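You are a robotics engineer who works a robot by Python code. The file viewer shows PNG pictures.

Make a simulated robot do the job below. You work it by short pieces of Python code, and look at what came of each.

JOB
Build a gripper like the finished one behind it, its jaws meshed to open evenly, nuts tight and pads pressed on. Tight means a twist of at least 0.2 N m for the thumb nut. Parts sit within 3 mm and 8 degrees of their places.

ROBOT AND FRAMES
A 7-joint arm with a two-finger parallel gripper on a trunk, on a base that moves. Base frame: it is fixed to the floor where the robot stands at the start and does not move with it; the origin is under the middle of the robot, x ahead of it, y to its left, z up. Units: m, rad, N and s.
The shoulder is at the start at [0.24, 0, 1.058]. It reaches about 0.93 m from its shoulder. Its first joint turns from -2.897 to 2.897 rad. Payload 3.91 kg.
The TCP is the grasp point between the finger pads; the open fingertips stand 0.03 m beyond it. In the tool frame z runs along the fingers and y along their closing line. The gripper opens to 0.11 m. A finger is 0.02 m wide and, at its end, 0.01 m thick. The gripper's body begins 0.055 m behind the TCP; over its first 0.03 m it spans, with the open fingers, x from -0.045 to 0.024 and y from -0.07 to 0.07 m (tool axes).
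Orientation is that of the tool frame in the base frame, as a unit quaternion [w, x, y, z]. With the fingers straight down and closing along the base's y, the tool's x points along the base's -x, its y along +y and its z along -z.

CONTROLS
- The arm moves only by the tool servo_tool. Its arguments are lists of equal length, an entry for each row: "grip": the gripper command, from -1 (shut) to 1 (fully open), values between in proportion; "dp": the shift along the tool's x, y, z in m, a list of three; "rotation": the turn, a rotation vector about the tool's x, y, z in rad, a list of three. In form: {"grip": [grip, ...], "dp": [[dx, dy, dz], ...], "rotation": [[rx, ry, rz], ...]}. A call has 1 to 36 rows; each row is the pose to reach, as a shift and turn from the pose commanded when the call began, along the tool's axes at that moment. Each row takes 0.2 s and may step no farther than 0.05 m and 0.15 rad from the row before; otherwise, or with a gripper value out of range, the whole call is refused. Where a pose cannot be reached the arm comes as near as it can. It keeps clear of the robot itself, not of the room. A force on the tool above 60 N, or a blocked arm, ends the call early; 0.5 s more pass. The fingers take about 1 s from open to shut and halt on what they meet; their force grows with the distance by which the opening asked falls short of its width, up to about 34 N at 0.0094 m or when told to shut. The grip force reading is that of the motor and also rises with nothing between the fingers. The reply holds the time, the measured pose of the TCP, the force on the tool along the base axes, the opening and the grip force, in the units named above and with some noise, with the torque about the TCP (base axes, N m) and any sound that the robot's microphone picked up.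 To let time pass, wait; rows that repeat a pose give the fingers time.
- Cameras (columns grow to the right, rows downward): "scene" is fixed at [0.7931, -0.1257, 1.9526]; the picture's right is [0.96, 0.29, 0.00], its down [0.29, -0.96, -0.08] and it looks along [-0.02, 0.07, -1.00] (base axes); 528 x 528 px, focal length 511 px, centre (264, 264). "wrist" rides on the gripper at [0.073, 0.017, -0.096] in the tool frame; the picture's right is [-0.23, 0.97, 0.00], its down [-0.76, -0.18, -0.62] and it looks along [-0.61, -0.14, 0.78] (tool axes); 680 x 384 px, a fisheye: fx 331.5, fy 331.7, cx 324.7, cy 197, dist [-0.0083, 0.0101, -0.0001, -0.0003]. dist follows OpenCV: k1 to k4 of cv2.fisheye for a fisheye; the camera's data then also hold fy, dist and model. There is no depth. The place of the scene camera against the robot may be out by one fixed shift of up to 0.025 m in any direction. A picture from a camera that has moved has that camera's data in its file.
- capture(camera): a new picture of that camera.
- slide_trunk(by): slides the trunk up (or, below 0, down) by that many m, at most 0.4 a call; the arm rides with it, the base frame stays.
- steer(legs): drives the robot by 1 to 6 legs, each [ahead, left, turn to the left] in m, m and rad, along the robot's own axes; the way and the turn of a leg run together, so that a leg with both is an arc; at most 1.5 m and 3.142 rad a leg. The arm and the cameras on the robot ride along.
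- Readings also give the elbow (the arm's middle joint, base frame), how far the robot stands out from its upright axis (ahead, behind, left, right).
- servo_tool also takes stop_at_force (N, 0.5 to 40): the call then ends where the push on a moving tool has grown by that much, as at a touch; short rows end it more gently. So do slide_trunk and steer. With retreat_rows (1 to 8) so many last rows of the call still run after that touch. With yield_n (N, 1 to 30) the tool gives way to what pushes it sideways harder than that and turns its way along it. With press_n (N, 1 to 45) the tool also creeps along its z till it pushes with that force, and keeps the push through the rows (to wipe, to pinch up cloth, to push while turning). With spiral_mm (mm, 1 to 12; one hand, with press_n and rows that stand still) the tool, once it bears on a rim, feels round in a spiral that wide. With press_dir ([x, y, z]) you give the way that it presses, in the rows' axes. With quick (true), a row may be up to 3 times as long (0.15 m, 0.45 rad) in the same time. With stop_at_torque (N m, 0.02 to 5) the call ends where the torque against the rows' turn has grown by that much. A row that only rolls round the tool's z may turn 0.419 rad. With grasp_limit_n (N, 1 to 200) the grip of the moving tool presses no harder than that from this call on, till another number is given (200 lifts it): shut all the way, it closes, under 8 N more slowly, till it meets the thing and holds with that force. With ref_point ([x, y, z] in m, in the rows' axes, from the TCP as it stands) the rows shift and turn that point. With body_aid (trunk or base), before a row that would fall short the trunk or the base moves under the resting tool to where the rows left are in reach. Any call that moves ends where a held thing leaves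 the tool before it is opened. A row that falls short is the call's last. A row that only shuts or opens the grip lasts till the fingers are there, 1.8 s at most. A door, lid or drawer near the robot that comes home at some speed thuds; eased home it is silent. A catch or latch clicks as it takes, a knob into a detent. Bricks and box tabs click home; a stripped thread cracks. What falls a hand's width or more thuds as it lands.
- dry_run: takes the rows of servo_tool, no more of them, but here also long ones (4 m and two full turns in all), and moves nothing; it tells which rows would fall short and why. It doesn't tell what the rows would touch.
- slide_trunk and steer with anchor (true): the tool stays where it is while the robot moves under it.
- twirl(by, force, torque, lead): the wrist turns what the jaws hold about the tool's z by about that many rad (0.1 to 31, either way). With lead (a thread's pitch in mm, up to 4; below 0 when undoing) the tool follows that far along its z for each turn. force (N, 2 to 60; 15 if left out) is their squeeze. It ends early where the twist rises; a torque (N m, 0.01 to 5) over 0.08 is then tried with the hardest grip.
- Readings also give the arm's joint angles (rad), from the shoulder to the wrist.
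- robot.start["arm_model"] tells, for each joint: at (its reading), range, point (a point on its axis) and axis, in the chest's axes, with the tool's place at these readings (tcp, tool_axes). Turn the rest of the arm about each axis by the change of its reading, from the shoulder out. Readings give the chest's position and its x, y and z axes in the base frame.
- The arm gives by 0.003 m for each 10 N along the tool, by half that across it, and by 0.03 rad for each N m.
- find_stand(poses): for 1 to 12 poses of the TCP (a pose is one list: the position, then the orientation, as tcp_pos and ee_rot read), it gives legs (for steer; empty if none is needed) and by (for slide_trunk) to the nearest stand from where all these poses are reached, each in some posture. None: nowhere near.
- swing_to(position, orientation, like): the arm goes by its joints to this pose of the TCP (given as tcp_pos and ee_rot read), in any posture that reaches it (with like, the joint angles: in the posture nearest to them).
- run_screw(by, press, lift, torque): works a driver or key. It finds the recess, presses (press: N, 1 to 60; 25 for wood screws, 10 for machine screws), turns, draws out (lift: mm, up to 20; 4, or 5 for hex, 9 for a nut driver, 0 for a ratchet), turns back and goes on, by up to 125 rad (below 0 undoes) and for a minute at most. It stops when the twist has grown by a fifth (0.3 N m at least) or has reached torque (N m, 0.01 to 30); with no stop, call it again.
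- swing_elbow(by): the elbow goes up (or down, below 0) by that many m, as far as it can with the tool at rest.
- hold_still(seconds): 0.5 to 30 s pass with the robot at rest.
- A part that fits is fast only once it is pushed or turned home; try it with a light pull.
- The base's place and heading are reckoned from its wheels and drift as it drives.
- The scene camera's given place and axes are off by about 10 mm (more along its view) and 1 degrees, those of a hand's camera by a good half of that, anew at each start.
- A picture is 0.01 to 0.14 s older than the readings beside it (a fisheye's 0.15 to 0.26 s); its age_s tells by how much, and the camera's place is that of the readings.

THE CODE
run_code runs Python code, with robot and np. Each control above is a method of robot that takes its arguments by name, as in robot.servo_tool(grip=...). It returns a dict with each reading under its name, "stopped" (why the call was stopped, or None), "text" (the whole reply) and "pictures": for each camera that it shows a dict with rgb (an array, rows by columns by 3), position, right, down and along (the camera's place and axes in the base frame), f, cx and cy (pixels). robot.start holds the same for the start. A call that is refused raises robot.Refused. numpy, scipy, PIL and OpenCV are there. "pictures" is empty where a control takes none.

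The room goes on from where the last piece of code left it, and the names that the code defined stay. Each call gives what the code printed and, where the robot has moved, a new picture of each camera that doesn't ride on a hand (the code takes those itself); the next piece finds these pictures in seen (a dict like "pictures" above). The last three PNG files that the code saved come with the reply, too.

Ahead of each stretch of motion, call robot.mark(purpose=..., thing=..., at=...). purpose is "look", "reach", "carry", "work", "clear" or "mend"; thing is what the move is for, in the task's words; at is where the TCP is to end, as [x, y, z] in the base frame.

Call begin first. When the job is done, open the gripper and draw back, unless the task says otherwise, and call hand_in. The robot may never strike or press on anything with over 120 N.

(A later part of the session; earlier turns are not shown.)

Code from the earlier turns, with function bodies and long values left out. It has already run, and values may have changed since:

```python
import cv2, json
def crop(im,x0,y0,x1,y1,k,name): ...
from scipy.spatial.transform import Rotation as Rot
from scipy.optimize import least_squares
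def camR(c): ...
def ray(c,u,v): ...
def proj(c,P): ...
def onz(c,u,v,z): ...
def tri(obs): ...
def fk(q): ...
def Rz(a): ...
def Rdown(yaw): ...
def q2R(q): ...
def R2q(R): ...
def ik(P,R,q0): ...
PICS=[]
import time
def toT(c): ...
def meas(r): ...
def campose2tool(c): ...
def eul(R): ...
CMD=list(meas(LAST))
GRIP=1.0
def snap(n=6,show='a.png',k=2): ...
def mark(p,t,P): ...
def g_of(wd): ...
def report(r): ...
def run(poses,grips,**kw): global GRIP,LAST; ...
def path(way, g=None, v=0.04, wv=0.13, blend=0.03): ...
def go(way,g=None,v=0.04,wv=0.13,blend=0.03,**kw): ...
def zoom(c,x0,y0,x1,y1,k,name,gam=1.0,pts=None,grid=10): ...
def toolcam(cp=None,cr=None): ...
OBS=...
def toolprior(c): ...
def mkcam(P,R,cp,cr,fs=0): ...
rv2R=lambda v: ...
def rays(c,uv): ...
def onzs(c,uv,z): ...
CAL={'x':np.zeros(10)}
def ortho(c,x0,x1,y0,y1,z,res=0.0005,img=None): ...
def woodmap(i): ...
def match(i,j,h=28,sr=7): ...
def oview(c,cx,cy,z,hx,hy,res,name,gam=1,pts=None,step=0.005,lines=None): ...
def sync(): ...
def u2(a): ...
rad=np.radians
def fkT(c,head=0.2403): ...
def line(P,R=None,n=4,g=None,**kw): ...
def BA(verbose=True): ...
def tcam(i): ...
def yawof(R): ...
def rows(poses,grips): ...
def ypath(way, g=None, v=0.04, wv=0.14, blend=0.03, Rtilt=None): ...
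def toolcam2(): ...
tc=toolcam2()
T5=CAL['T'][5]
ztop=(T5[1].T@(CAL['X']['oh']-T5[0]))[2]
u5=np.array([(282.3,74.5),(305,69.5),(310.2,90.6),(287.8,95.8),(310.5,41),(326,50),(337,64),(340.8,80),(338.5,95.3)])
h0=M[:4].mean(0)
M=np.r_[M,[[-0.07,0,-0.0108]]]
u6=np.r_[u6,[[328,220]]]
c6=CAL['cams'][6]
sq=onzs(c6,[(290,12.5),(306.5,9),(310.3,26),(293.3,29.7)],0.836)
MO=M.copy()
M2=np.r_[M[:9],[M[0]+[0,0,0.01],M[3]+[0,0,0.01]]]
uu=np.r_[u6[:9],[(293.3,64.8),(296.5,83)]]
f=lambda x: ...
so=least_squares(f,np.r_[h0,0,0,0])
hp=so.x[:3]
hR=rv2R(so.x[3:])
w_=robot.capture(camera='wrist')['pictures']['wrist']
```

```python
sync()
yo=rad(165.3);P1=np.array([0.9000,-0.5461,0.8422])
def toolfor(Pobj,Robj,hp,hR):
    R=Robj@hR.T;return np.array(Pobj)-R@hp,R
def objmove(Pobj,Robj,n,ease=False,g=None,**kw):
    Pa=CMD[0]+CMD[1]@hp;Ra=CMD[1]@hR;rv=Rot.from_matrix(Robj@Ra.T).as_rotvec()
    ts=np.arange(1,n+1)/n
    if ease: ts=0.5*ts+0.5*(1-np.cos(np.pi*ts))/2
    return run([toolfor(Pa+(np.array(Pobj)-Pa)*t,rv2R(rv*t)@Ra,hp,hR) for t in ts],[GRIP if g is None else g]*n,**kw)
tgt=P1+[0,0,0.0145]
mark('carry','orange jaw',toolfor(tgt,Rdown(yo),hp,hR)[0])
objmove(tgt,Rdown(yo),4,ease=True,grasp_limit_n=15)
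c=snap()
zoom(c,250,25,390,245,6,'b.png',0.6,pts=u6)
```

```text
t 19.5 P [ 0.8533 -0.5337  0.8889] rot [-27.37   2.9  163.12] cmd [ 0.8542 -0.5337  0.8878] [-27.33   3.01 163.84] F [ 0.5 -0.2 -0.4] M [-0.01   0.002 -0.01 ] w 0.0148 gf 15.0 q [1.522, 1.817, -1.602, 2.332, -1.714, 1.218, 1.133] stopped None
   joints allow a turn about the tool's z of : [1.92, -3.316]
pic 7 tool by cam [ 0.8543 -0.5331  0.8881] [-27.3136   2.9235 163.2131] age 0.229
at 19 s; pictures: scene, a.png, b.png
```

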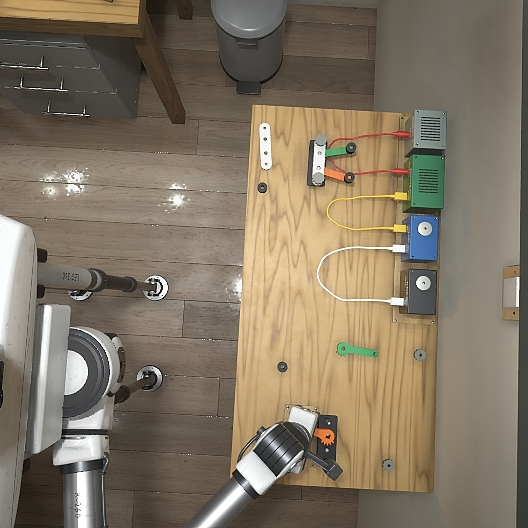

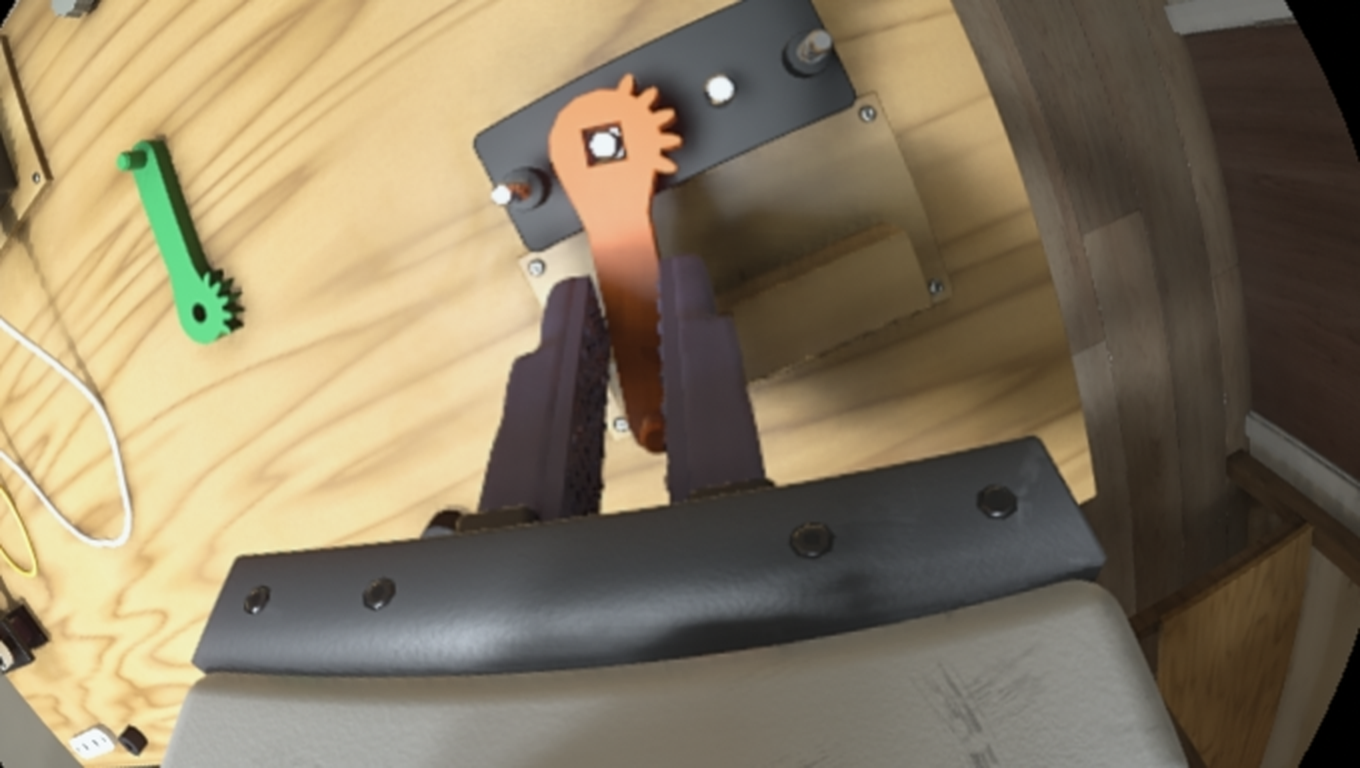

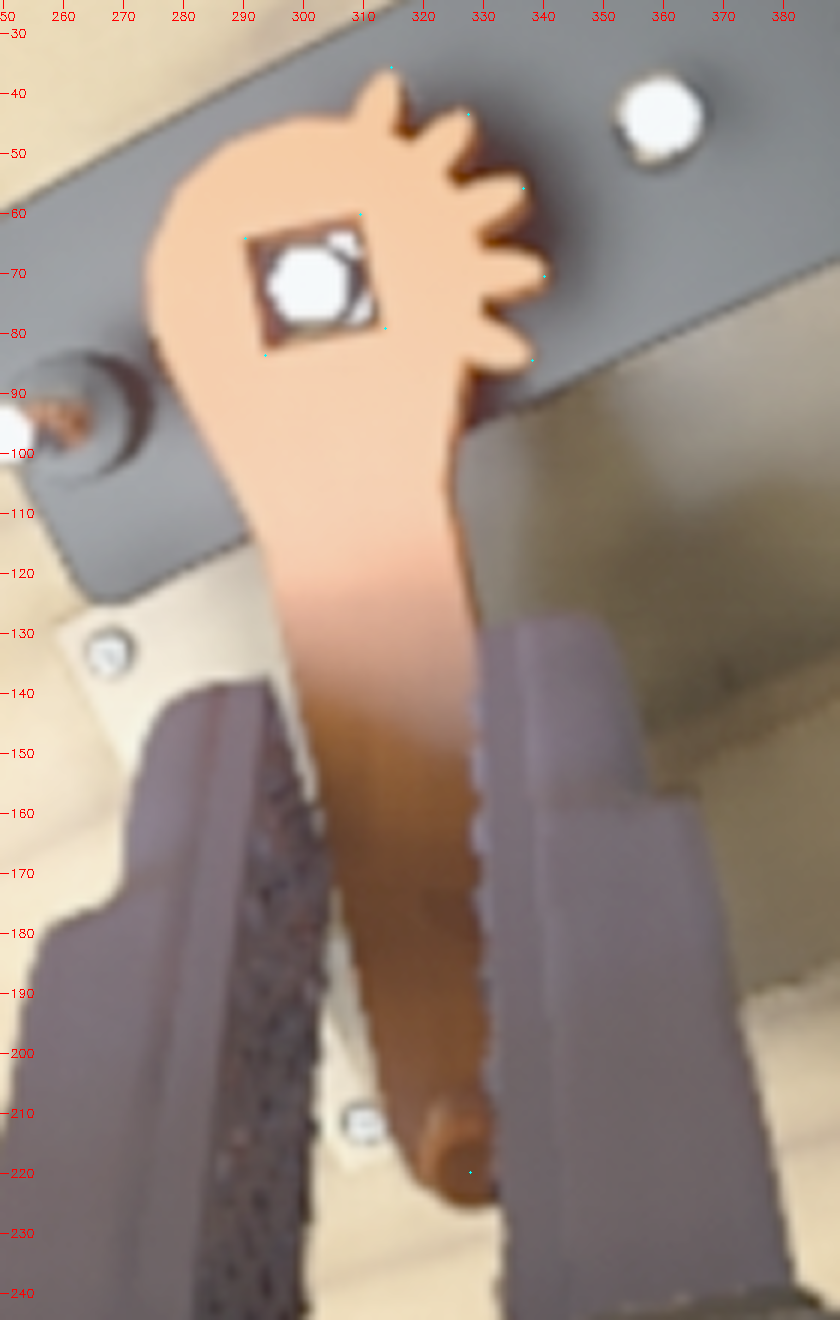

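```python
def blob(c,u,v,r=9,thr=None,sign=1,ch=None):
    im=c['rgb'].astype(np.float32);g=(im.min(2) if ch is None else ch(im))*sign
    k=4;x0,y0=int(u-r),max(0,int(v-r));a=cv2.resize(g[y0:int(v+r+2),x0:int(u+r+2)],None,fx=k,fy=k,interpolation=cv2.INTER_CUBIC)
    m=(a>thr*sign).astype(np.uint8);m=cv2.morphologyEx(m,cv2.MORPH_OPEN,cv2.getStructuringElement(cv2.MORPH_ELLIPSE,(17,17)))
    n,lab,st,ce=cv2.connectedComponentsWithStats(m);l=lab[int((v-y0+.5)*k),int((u-x0+.5)*k)]
    return (round(x0+(ce[l,0]+.5)/k-.5,2),round(y0+(ce[l,1]+.5)/k-.5,2)),round(2*np.sqrt(st[l,4]/np.pi)/k,1)
for uv in [(301,72),(359.5,44),(250.3,97)]: print(blob(c,*uv,thr=225))
OBS['p1'][7]=(301,72);OBS['s1'][7]=blob(c,250.3,97,thr=225)[0]
OBS['p2']={2:(54,182.5),7:blob(c,359.5,44,thr=225)[0]}
OBS['sc2'][7]=(267.6,133.2);OBS['sc1'][7]=(310.2,211.7);OBS['sc3'][7]=(467.8,143.2);OBS['sc4']={2:(41.3,142.3),7:(433.8,56.3)}
OBS['gh'][7]=(99.6,156.5)
OBS['s2']={2:(30.3,190),7:(410.5,19.5)}
BA(False)
for it in range(2):
    for ij in [(2,7),(6,7),(1,7)]: match(*ij)
    BA(it==1)
for k in ['p1','p2','s1','s2','gh']: print(k,CAL['X'][k])
tc=toolcam2()
u7=np.array([(290.2,64.2),(309.3,60.2),(313.3,78.9),(293.6,83.4),(314.6,35.7),(327.3,43.4),(336.8,55.8),(340.2,70.3),(338.2,84.4)])
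f=lambda x:np.r_[(proj(tc,MO[:9]@rv2R(x[3:]).T+x[:3])-u7).ravel(),x[3]*40,(proj(tc,MO[9]@rv2R(x[3:]).T+x[:3])[0,1]-220)]
so=least_squares(f,np.r_[h0,0,0,0]);print(so.x[:3],np.degrees(so.x[3:]),so.fun.round(1))
hp=so.x[:3];hR=rv2R(so.x[3:]);sync()
print('hole',CMD[0]+CMD[1]@hp,np.degrees(yawof(CMD[1]@hR)),(CMD[1]@hR)[:,2])
zoom(c,340,0,480,160,7,'a.png',0.6)
```

```text
((np.float64(301.14), np.float64(71.99)), np.float64(10.5))
((np.float64(359.62), np.float64(43.92)), np.float64(10.3))
((np.float64(250.15), np.float64(97.15)), np.float64(7.7))
(2, 7) 57 [0.0213 1.057 ]
(6, 7) 89 [0.0145 0.8342]
(1, 7) 51 [0.0027 1.9999]
(2, 7) 65 [0.0241 0.0458]
(6, 7) 104 [0.0057 0.0953]
(1, 7) 51 [0.0122 0.0184]
cal [ 4.37  3.29 -7.81 -8.67 -8.13 -5.56 -0.46  0.04  0.49 -1.88] 
sd  [0.37 0.19 0.59 0.83 0.89 1.2  0.61 0.09 0.2  0.6 ] rms [0.95, 0.58, 0.39]
[[ 0.47 -0.45 -0.35 -0.43  4.66 -1.08]
 [ 0.71  0.35 -0.77 -0.63  0.3   8.07]
 [-0.27 -0.97  0.35  3.15  4.76 -3.16]]
tool [ 0.8535 -0.5344  0.8889] [-26.8898   2.7475 163.0383]
p1 [ 0.9001 -0.5454  0.8424]
p2 [ 0.8999 -0.578   0.8422]
s1 [ 0.9004 -0.5195  0.8561]
s2 [ 0.8997 -0.6041  0.8554]
gh [ 0.933  -0.3703  0.808 ]
[0.0345 0.0009 0.0458] [ -0.0127 -21.4062   0.3095] [-0.2  0.   0.2 -0.1 -0.1  0.4 -0.1  0.4  0.3  0.1  0.3  0.  -0.  -0.2 -0.2 -0.3 -0.2 -0.2 -0.  -0.1]
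hole [ 0.8991 -0.5472  0.8565] 164.87072476573238 [-0.0437  0.0218 -0.9988]
at 19 s; pictures: a.png
```

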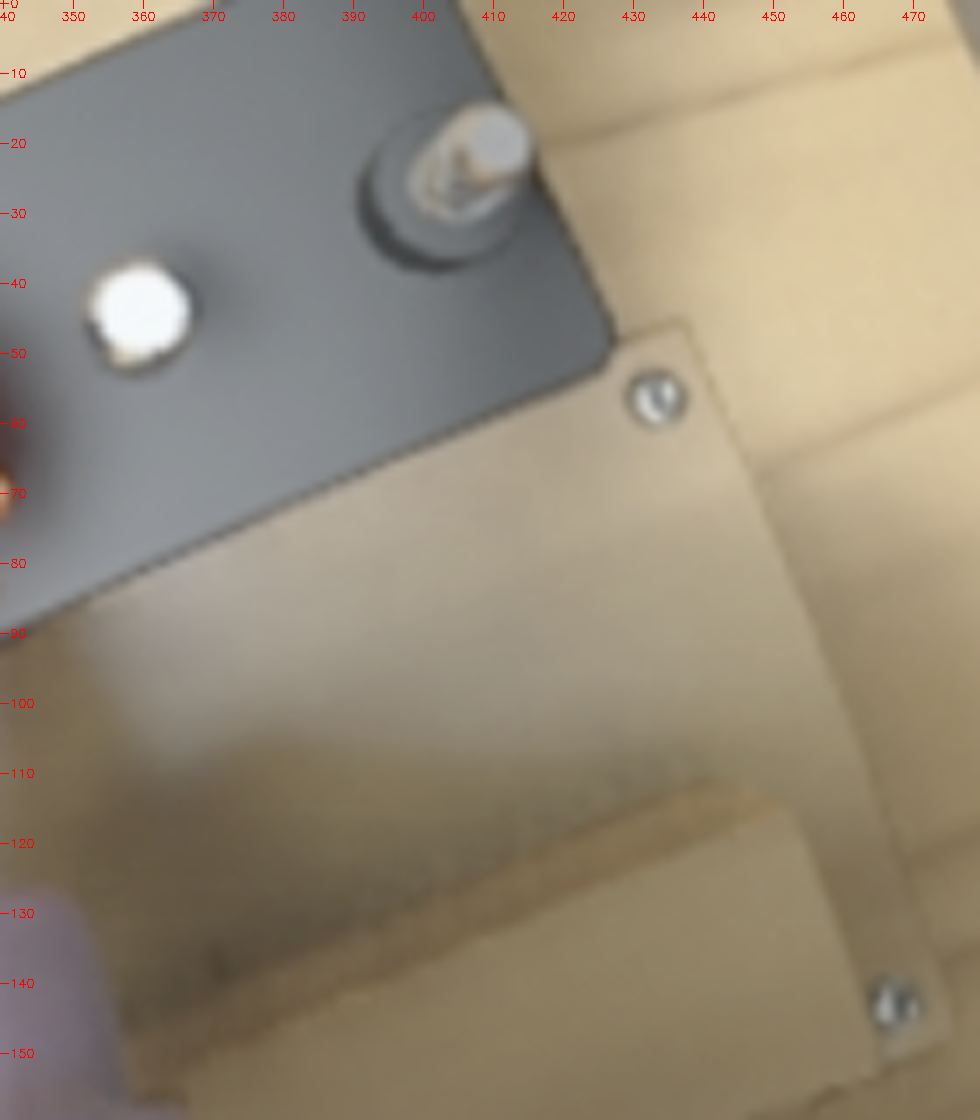

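```python
hR=rv2R(rad([0,-20.5,0.3]));P1=CAL['X']['p1'].copy()
run([toolfor(np.r_[P1[:2],z],Rdown(yo),hp,hR) for z in (0.854,0.851,0.848)],[-1]*3,stop_at_force=3)
c=snap()
zoom(c,260,25,380,125,9,'b.png',0.6,pts=u7)
```

```text
t 20.4 P [ 0.8546 -0.5326  0.8785] rot [-30.03   3.89 163.37] cmd [ 0.8535 -0.5325  0.8789] [-29.49   3.8  163.15] F [0.3 0.4 0.3] M [ 0.005 -0.022  0.02 ] w 0.0148 gf 14.7 q [1.52, 1.805, -1.634, 2.354, -1.785, 1.201, 1.162] stopped None
   joints allow a turn about the tool's z of : [1.92, -1.92]
pic 8 tool by cam [ 0.8529 -0.5324  0.8777] [-29.9017   3.8234 163.2144] age 0.242
at 20 s; pictures: scene, a.png, b.png
```

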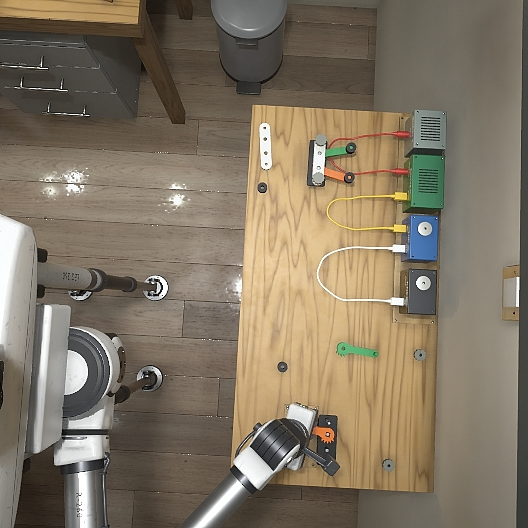

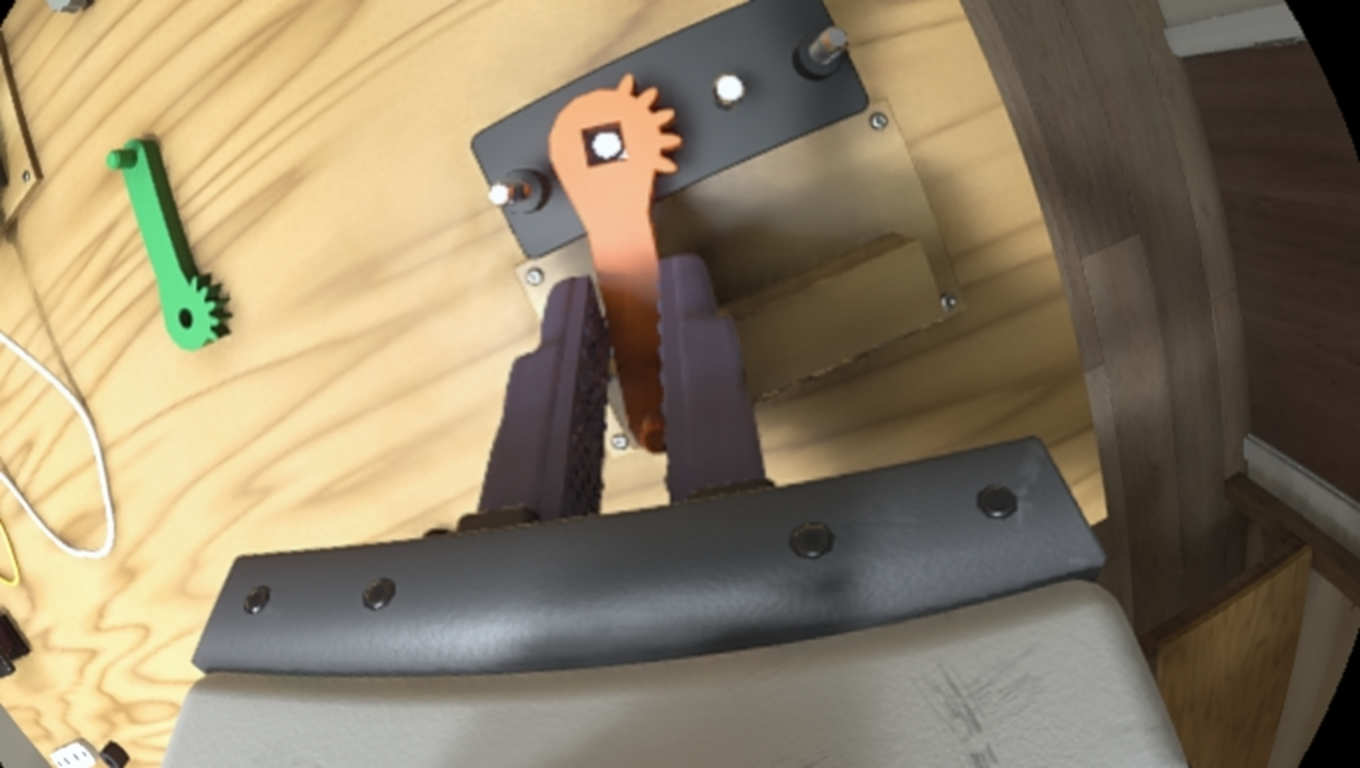

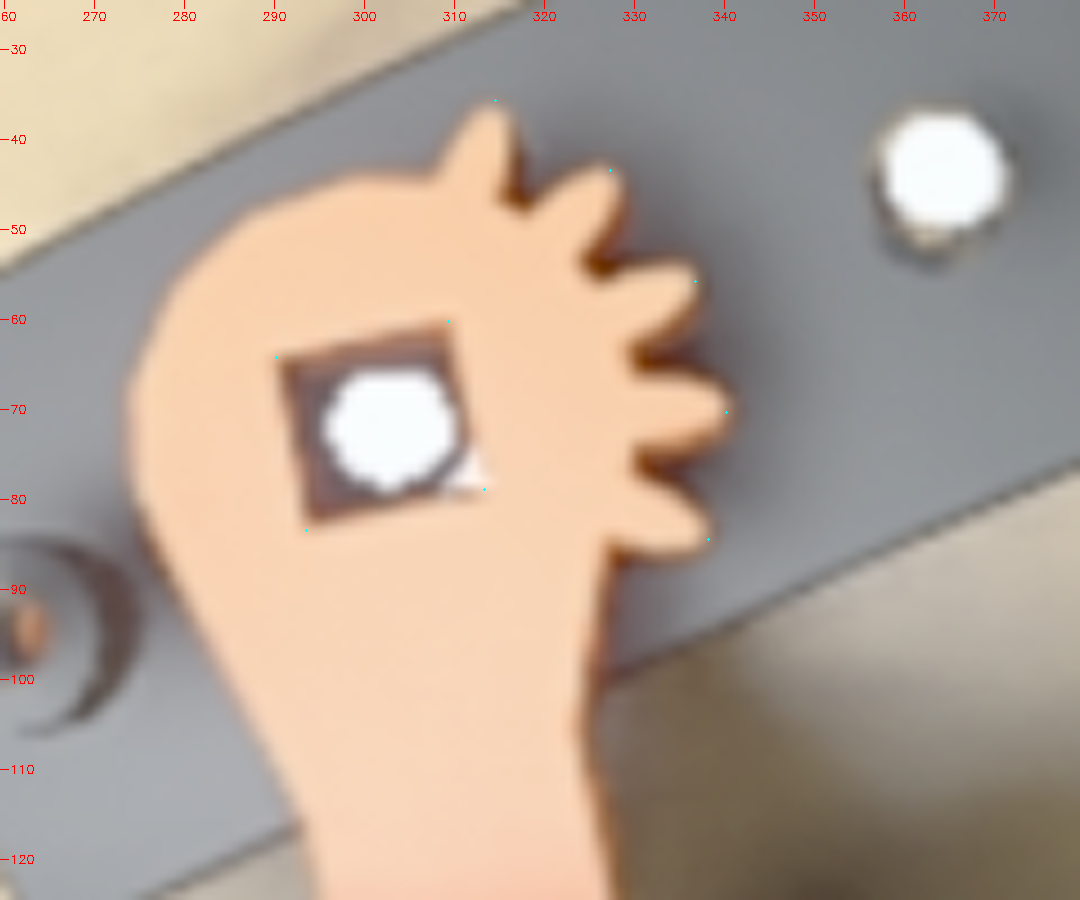

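```python
mark('carry','orange jaw',toolfor(np.r_[P1[:2],0.836],Rdown(yo),hp,hR)[0])
objmove(np.r_[P1[:2],0.834],Rdown(yo),7,stop_at_force=3)
print('hole',CMD[0]+CMD[1]@hp)
c=snap()
zoom(c,260,25,380,125,9,'b.png',0.6,pts=u7)
```

```text
t 22.5 P [ 0.8552 -0.5327  0.8674] rot [-29.69   3.85 163.31] cmd [ 0.8552 -0.5327  0.8674] [-29.69   3.85 163.31] F [-0.1 -0.8  0. ] M [-0.014 -0.017 -0.03 ] w 0.0148 gf 14.7 q [1.513, 1.792, -1.662, 2.354, -1.817, 1.194, 1.173] stopped stopped in row 7: the force on the tool changed by as much as was asked; the commanded pose now lies on the row's line, as far along as the tool got
   joints allow a turn about the tool's z of : [1.92, -1.745]
   stopped in row 7 : the force on the tool changed by as much as was asked; the commanded pose now lies on the row's line, as far along as the tool got
hole [ 0.9019 -0.5455  0.8366]
pic 9 tool by cam [ 0.8533 -0.5317  0.8673] [-29.7537   3.9124 163.2852] age 0.219
at 22 s; pictures: scene, a.png, b.png
```

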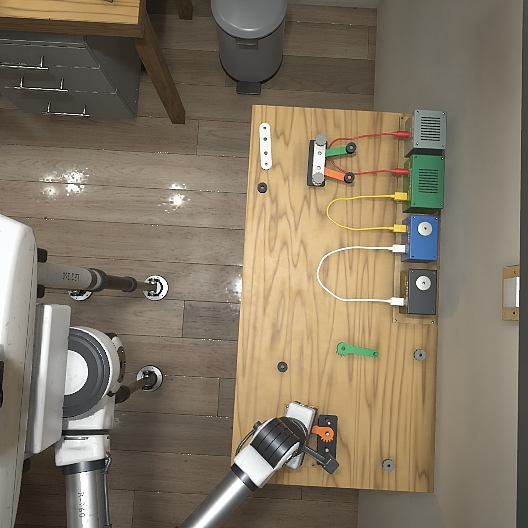

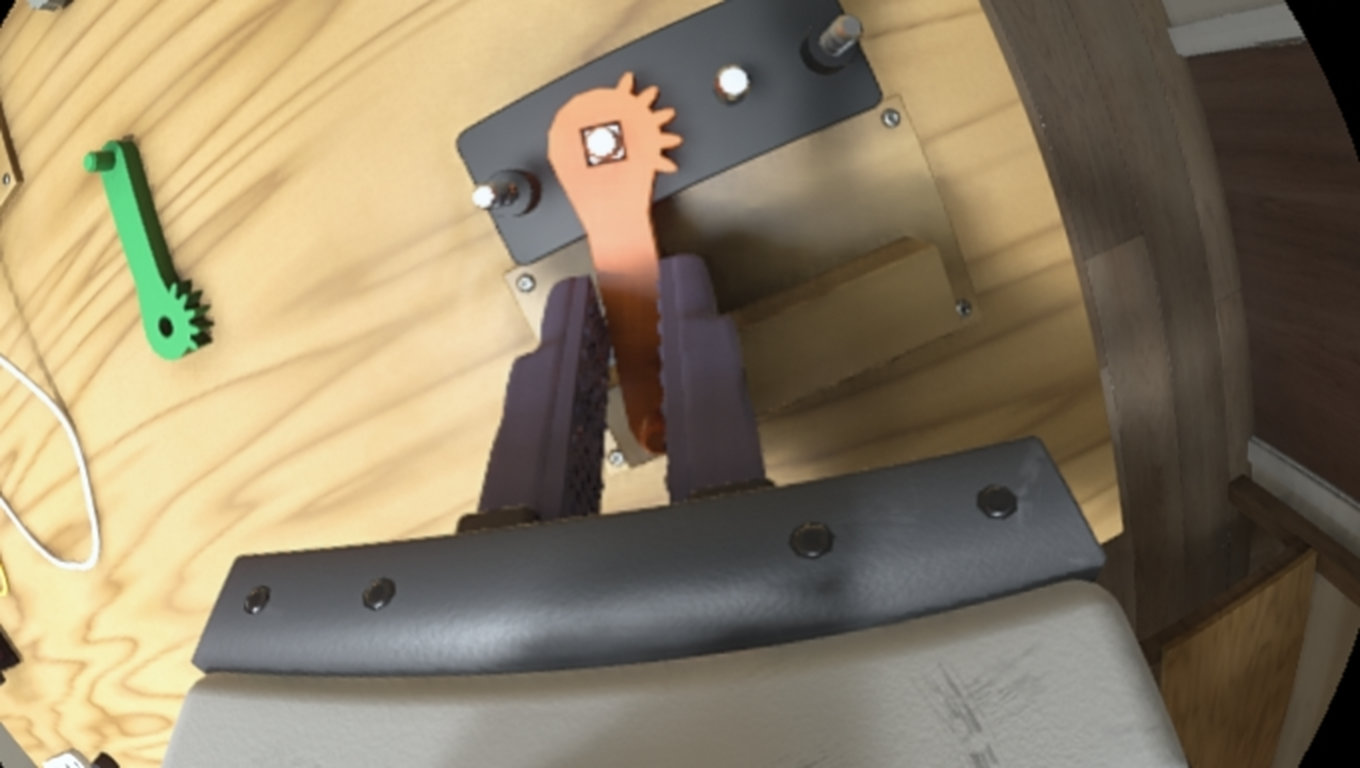

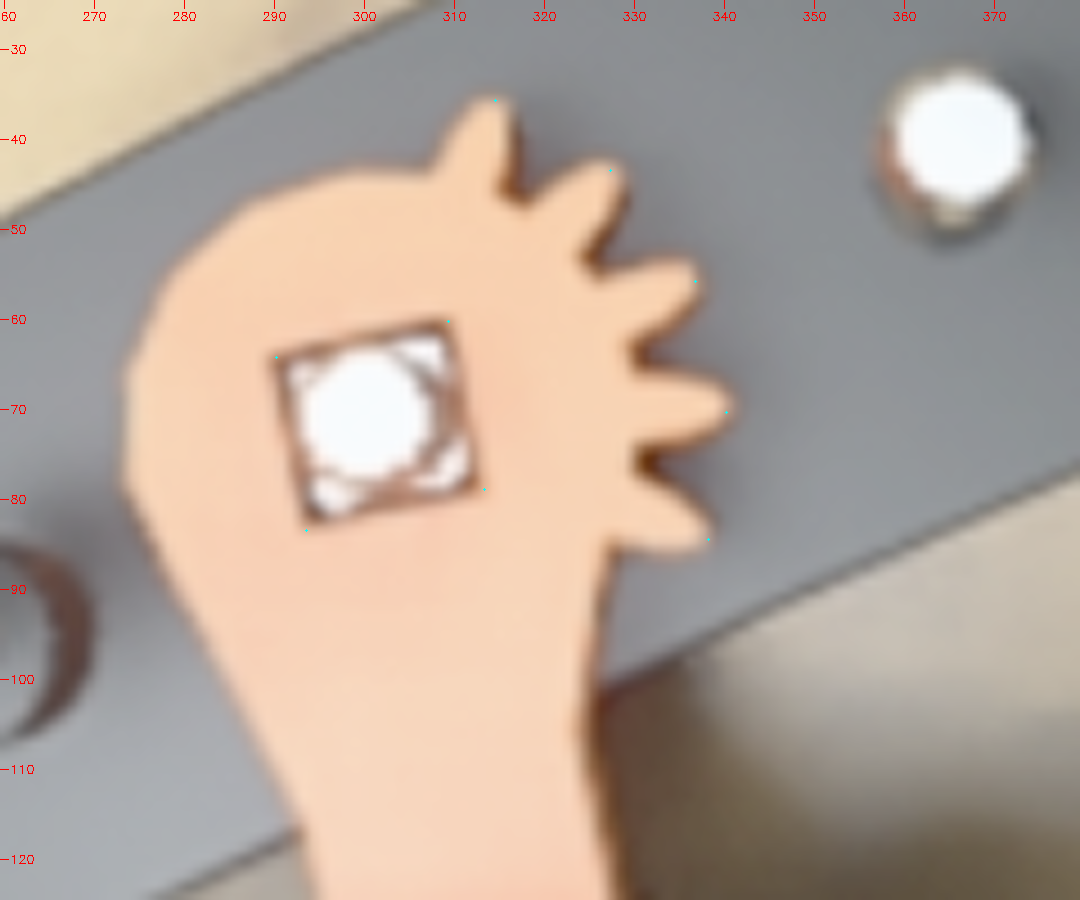

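```python
CMD[0]=(CMD[0]+campose2tool(c)[0])/2
mark('clear','orange jaw',CMD[0]+[0,0,0.04])
line(CMD[0],n=1,g=g_of(0.04))
c=snap(show=None)
zoom(c,230,15,440,245,4,'b.png',0.6,pts=u7)
gh=CAL['X']['gh'];gt=CAL['X']['gt'];yg=np.arctan2(*(gt-gh)[[1,0]])
G=gh+0.030*u2(yg);G[2]=0.856
turn=(yg-yawof(CMD[1]))%(2*np.pi);print(np.degrees(yg),np.degrees(turn))
pl=ypath([(CMD[0]+[0,0,0.04],0),(np.r_[CMD[0][:2]*0.75+G[:2]*0.25,0.925],turn*0.25),(G+[0,0,0.035],turn*0.97),(G,turn)],wv=0.135)
print(len(pl[0]),robot.dry_run(**rows(*pl))['text'])
mark('reach','green jaw',G)
run(*pl)
c=snap()
```

```text
t 23.2 P [ 0.8551 -0.5325  0.8674] rot [-29.69   3.85 163.31] cmd [ 0.8542 -0.5322  0.8673] [-29.69   3.85 163.31] F [-0.6 -0.4 -0.2] M [-0.002 -0.01  -0.03 ] w 0.0396 gf 0.0 q [1.513, 1.792, -1.662, 2.354, -1.817, 1.194, 1.173] stopped None
   mean force : [-0.17, -0.21, 0.31]
   joints allow a turn about the tool's z of : [1.92, -1.745]
pic 10 tool by cam [ 0.8533 -0.5316  0.8673] [-29.7575   3.9129 163.2841] age 0.234
-7.126142656559622 187.05267233048983
27 every row is in reach
t 29.1 P [ 0.9629 -0.3759  0.8568] rot [ 0.    0.   -6.62] cmd [ 0.9628 -0.374   0.856 ] [ 0.    0.   -7.13] F [-0.2 -0.5 -0.1] M [-0.025  0.026 -0.01 ] w 0.0396 gf 0.1 q [0.855, 1.628, -1.611, 1.806, -1.525, 1.52, -2.072] stopped None
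   joints allow a turn about the tool's z of : [5.061, -0.873]
pic 11 tool by cam [ 0.9641 -0.3752  0.8542] [-0.0879  0.     -6.8207] age 0.232
at 29 s; pictures: scene, b.png, a.png
```

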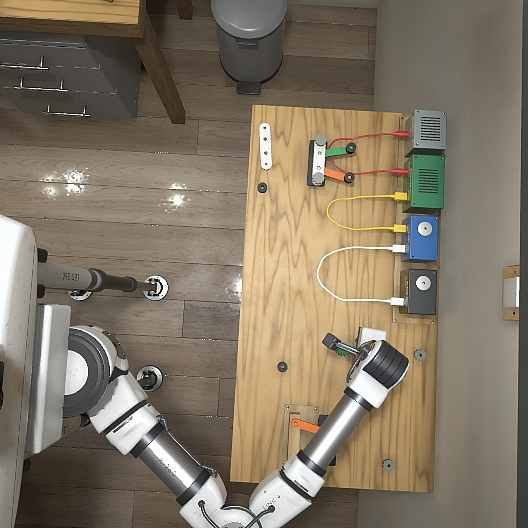

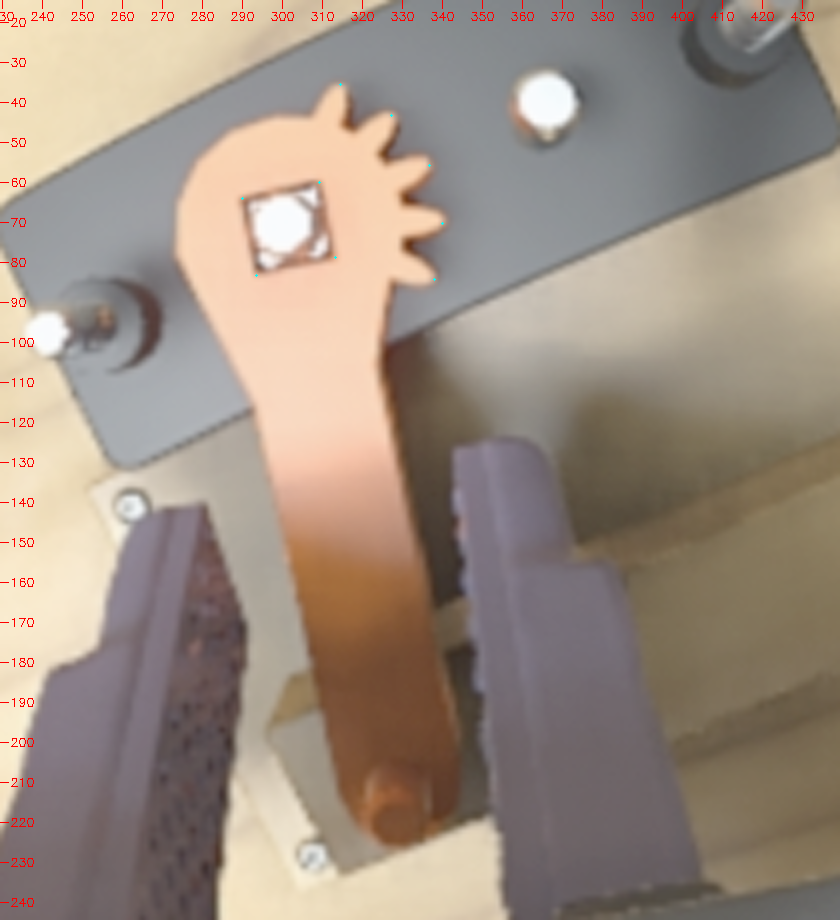

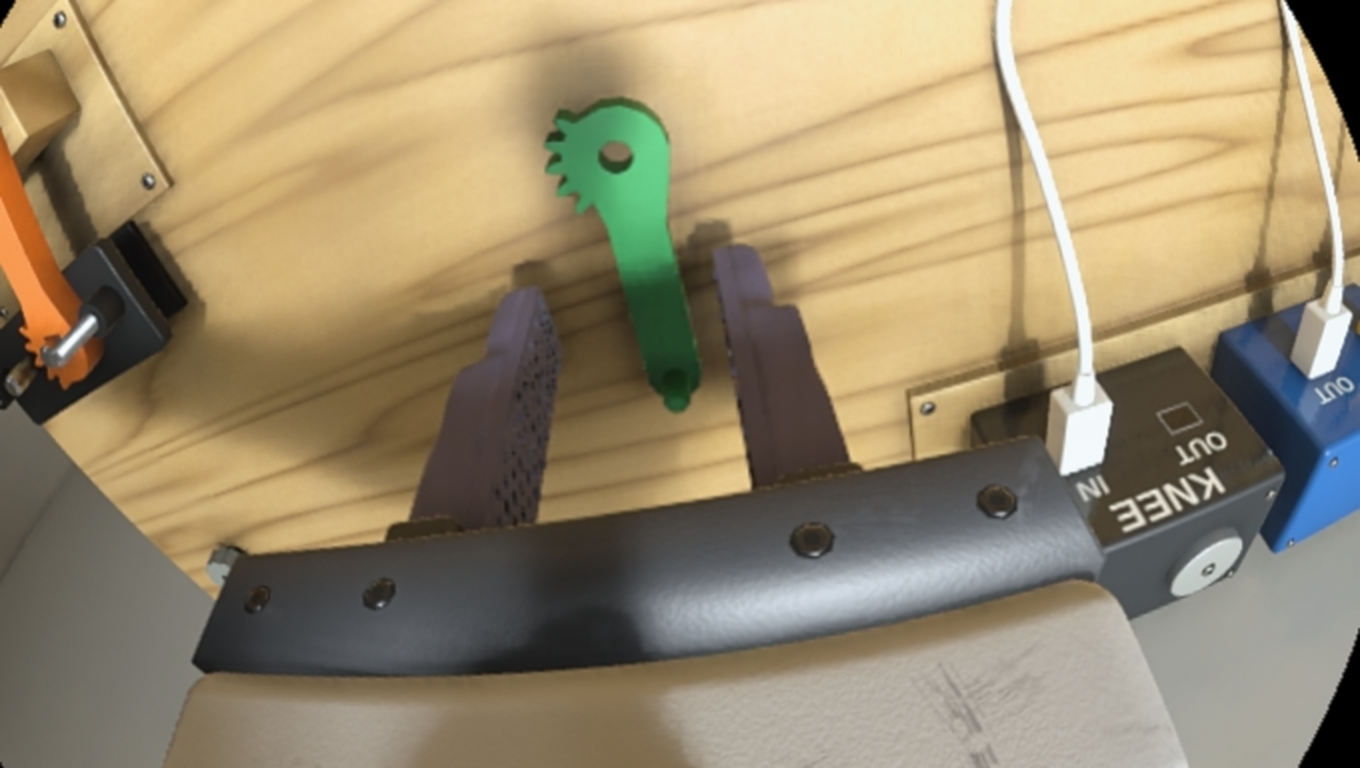

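```python
t0=time.time()
OBS['sc1'][11]=(29.3,9.5);OBS['sc2'][11]=(74.3,90.3);OBS['gh'][11]=(308,78.2);OBS['gt'][11]=(338.5,200.5)
for i in (9,10):
    OBS['p1'][i]=(300,70.3);OBS['p2'][i]=blob(PICS[i],366.3,40,thr=225)[0];OBS['s1'][i]=blob(PICS[i],241,98,thr=225)[0]
    OBS['sc2'][i]=(262.3,141.3);OBS['sc1'][i]=(307.7,228.6);OBS['sc3'][i]=(481.7,153.8);OBS['sc4'][i]=(445.3,58.7)
BA(False)
for it in range(2):
    for ij in [(2,11),(7,11),(6,11),(7,10),(10,11)]: match(*ij)
    BA(it==1)
for k in ['p1','p2','s1','s2','gh','gt']: print(k,CAL['X'][k])
oview(CAL['cams'][11],0.965,-0.374,CAL['zt']+0.010,0.055,0.03,0.0001,'a.png',0.7)
oview(CAL['cams'][10],0.87,-0.56,0.8365,0.055,0.06,0.0001,'b.png',0.8)
print(time.time()-t0)
```

```text
(2, 11) 20 [ 0.3029 -0.3149]
(7, 11) 17 [1.1215 0.424 ]
(6, 11) 12 [0.727 0.078]
(7, 10) 105 [-0.1567  0.1881]
(10, 11) 15 [0.8142 0.0389]
(2, 11) 21 [ 0.0128 -0.0494]
(7, 11) 19 [0.0109 0.03  ]
(6, 11) 13 [ 0.0316 -0.0043]
(7, 10) 106 [-0.0045  0.0323]
(10, 11) 16 [0.0281 0.0708]
cal [ 4.46  3.33 -8.09 -8.65 -7.66 -5.61 -0.29  0.05  0.56 -2.03] 
sd  [0.34 0.18 0.55 0.75 0.79 1.13 0.59 0.09 0.19 0.56] rms [0.95, 0.57, 0.37]
[[ -0.35  -0.08  -0.61  -0.14  -0.83   0.15]
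 [ -0.36  -0.18  -0.59  -0.34  -1.01   0.7 ]
 [ -1.25  -0.51   3.13   1.73  -0.41 -10.95]]
tool [ 0.9623 -0.3761  0.8587] [ 0.0564 -0.0175 -7.3474]
p1 [ 0.9008 -0.5455  0.8424]
p2 [ 0.9004 -0.578   0.8422]
s1 [ 0.901  -0.5195  0.856 ]
s2 [ 0.9003 -0.604   0.8554]
gh [ 0.9335 -0.3699  0.8077]
gt [ 1.0032 -0.3784  0.8179]
11.920375347137451
at 29 s; pictures: a.png, b.png
```

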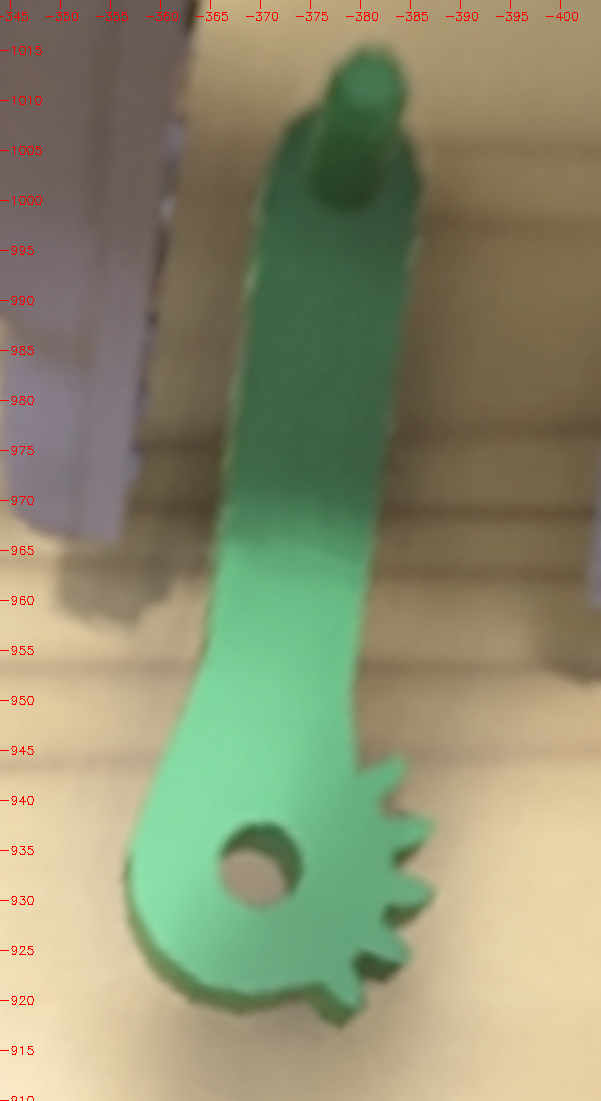

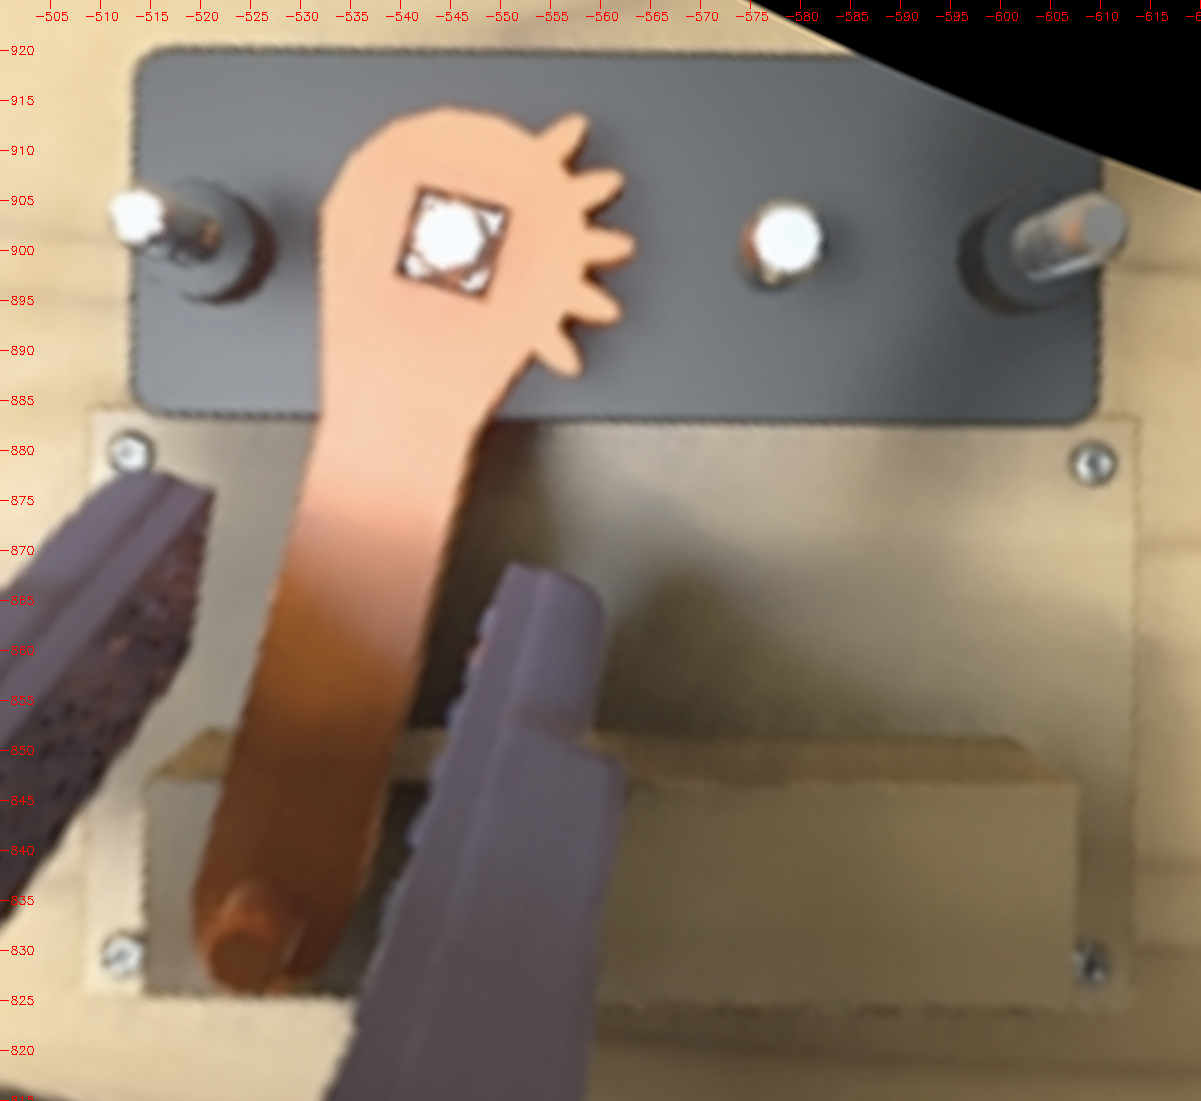

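```python
sync()
gh=CAL['X']['gh'];gt=CAL['X']['gt'];yg=np.arctan2(*(gt-gh)[[1,0]])
G=gh+0.028*u2(yg);G[2]=0.8295
mark('reach','green jaw',G)
line(G,Rdown(yg),n=3,g=g_of(0.028),stop_at_force=3)
c=snap(show=None)
def inhand(i,z,name='b.png',cx=-0.01,cy=0,hx=0.05,hy=0.04,gam=0.7,**kw):
    return oview(tcam(i),cx,cy,-z,hx,hy,0.0001,name,gam,**kw)
BA(False);match(11,12);BA(False);match(11,12);BA()
inhand(12,CAL['T'][-1][0][2]-0.8078)
```

```text
t 31.0 P [ 0.9624 -0.373   0.8297] rot [-0.11  0.01 -6.96] cmd [ 0.9624 -0.373   0.8297] [-0.11  0.01 -6.96] F [-1.3 -0.4  0.8] M [-0.005  0.022  0.01 ] w 0.0283 gf 0.1 q [0.848, 1.599, -1.653, 1.806, -1.564, 1.487, -2.059] stopped stopped in row 3: the force on the tool changed by as much as was asked; the commanded pose now lies on the row's line, as far along as the tool got
   joints allow a turn about the tool's z of : [5.061, -0.873]
   stopped in row 3 : the force on the tool changed by as much as was asked; the commanded pose now lies on the row's line, as far along as the tool got
pic 12 tool by cam [ 0.962  -0.3728  0.8288] [-0.0403  0.0949 -7.0157] age 0.232
(11, 12) 41 [-0.802   0.1272]
(11, 12) 42 [-0.0113  0.0667]
cal [ 4.51  3.32 -8.18 -8.7  -7.63 -5.78 -0.35  0.06  0.59 -1.97] 
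sd  [0.33 0.17 0.53 0.73 0.78 1.11 0.58 0.09 0.18 0.54] rms [0.94, 0.57, 0.37]
[[ -0.32  -0.19  -0.58  -0.31  -0.96   0.59]
 [ -1.15  -0.49   3.09   1.21  -0.83 -11.36]
 [ -0.59  -0.13   0.02   0.64   1.09   1.86]]
tool [ 0.9616 -0.373   0.8293] [-0.0443  0.1185 -6.8824]
at 31 s; pictures: scene, b.png
```

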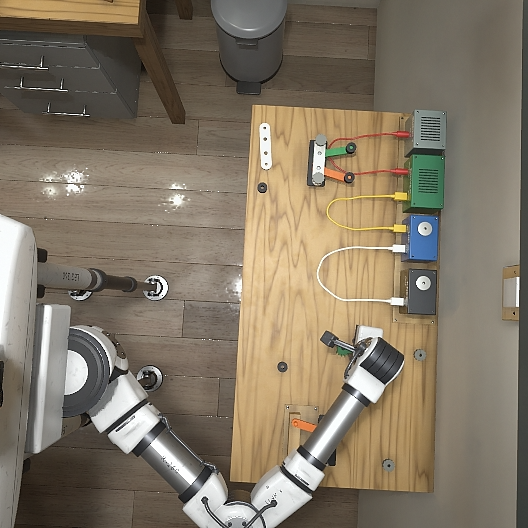

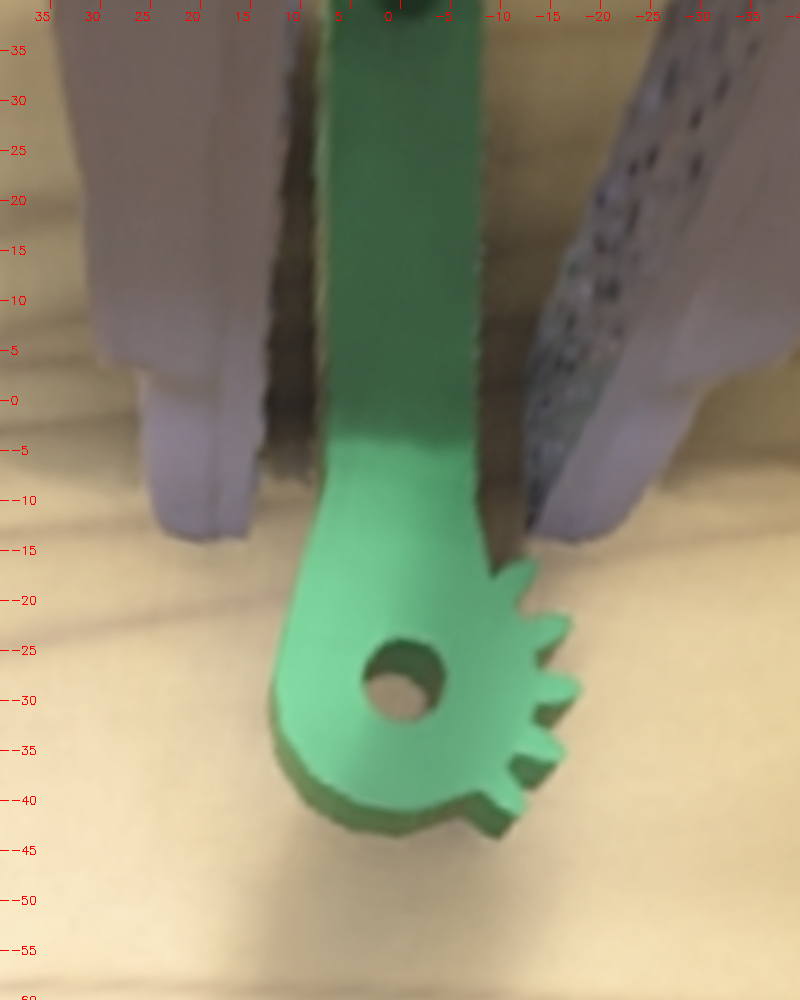

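```python
sync()
line(CMD[0]+[0,0,0.0004],n=1,g=-1,grasp_limit_n=18)
c=snap(show=None);inhand(13,0.022,'a.png')
mark('carry','green jaw',CMD[0]+[0,0,0.015])
line(CMD[0]+[0,0,0.015],n=3)
c=snap(show=None);inhand(14,0.022,'b.png')
```

```text
t 32.5 P [ 0.9616 -0.3732  0.8324] rot [-0.11  0.01 -6.96] cmd [ 0.9616 -0.373   0.8297] [-0.04  0.12 -6.88] F [0.8 0.2 0.6] M [ 0.017 -0.014 -0.01 ] w 0.0144 gf 15.7 q [0.848, 1.599, -1.653, 1.808, -1.562, 1.487, -2.059] stopped None
   joints allow a turn about the tool's z of : [5.061, -0.873]
pic 13 tool by cam [ 0.9608 -0.3729  0.8302] [-0.0892  0.0827 -6.8951] age 0.244
t 33.5 P [ 0.9623 -0.3721  0.8476] rot [-0.11  0.01 -6.96] cmd [ 0.9616 -0.373   0.8447] [-0.04  0.12 -6.88] F [ 0.1 -0.8 -0.5] M [-0.027  0.017  0.01 ] w 0.0144 gf 16.0 q [0.85, 1.62, -1.628, 1.81, -1.536, 1.506, -2.061] stopped None
   joints allow a turn about the tool's z of : [5.061, -0.873]
pic 14 tool by cam [ 0.9616 -0.3737  0.8467] [-0.0412  0.0419 -6.9207] age 0.235
at 34 s; pictures: scene, a.png, b.png
```

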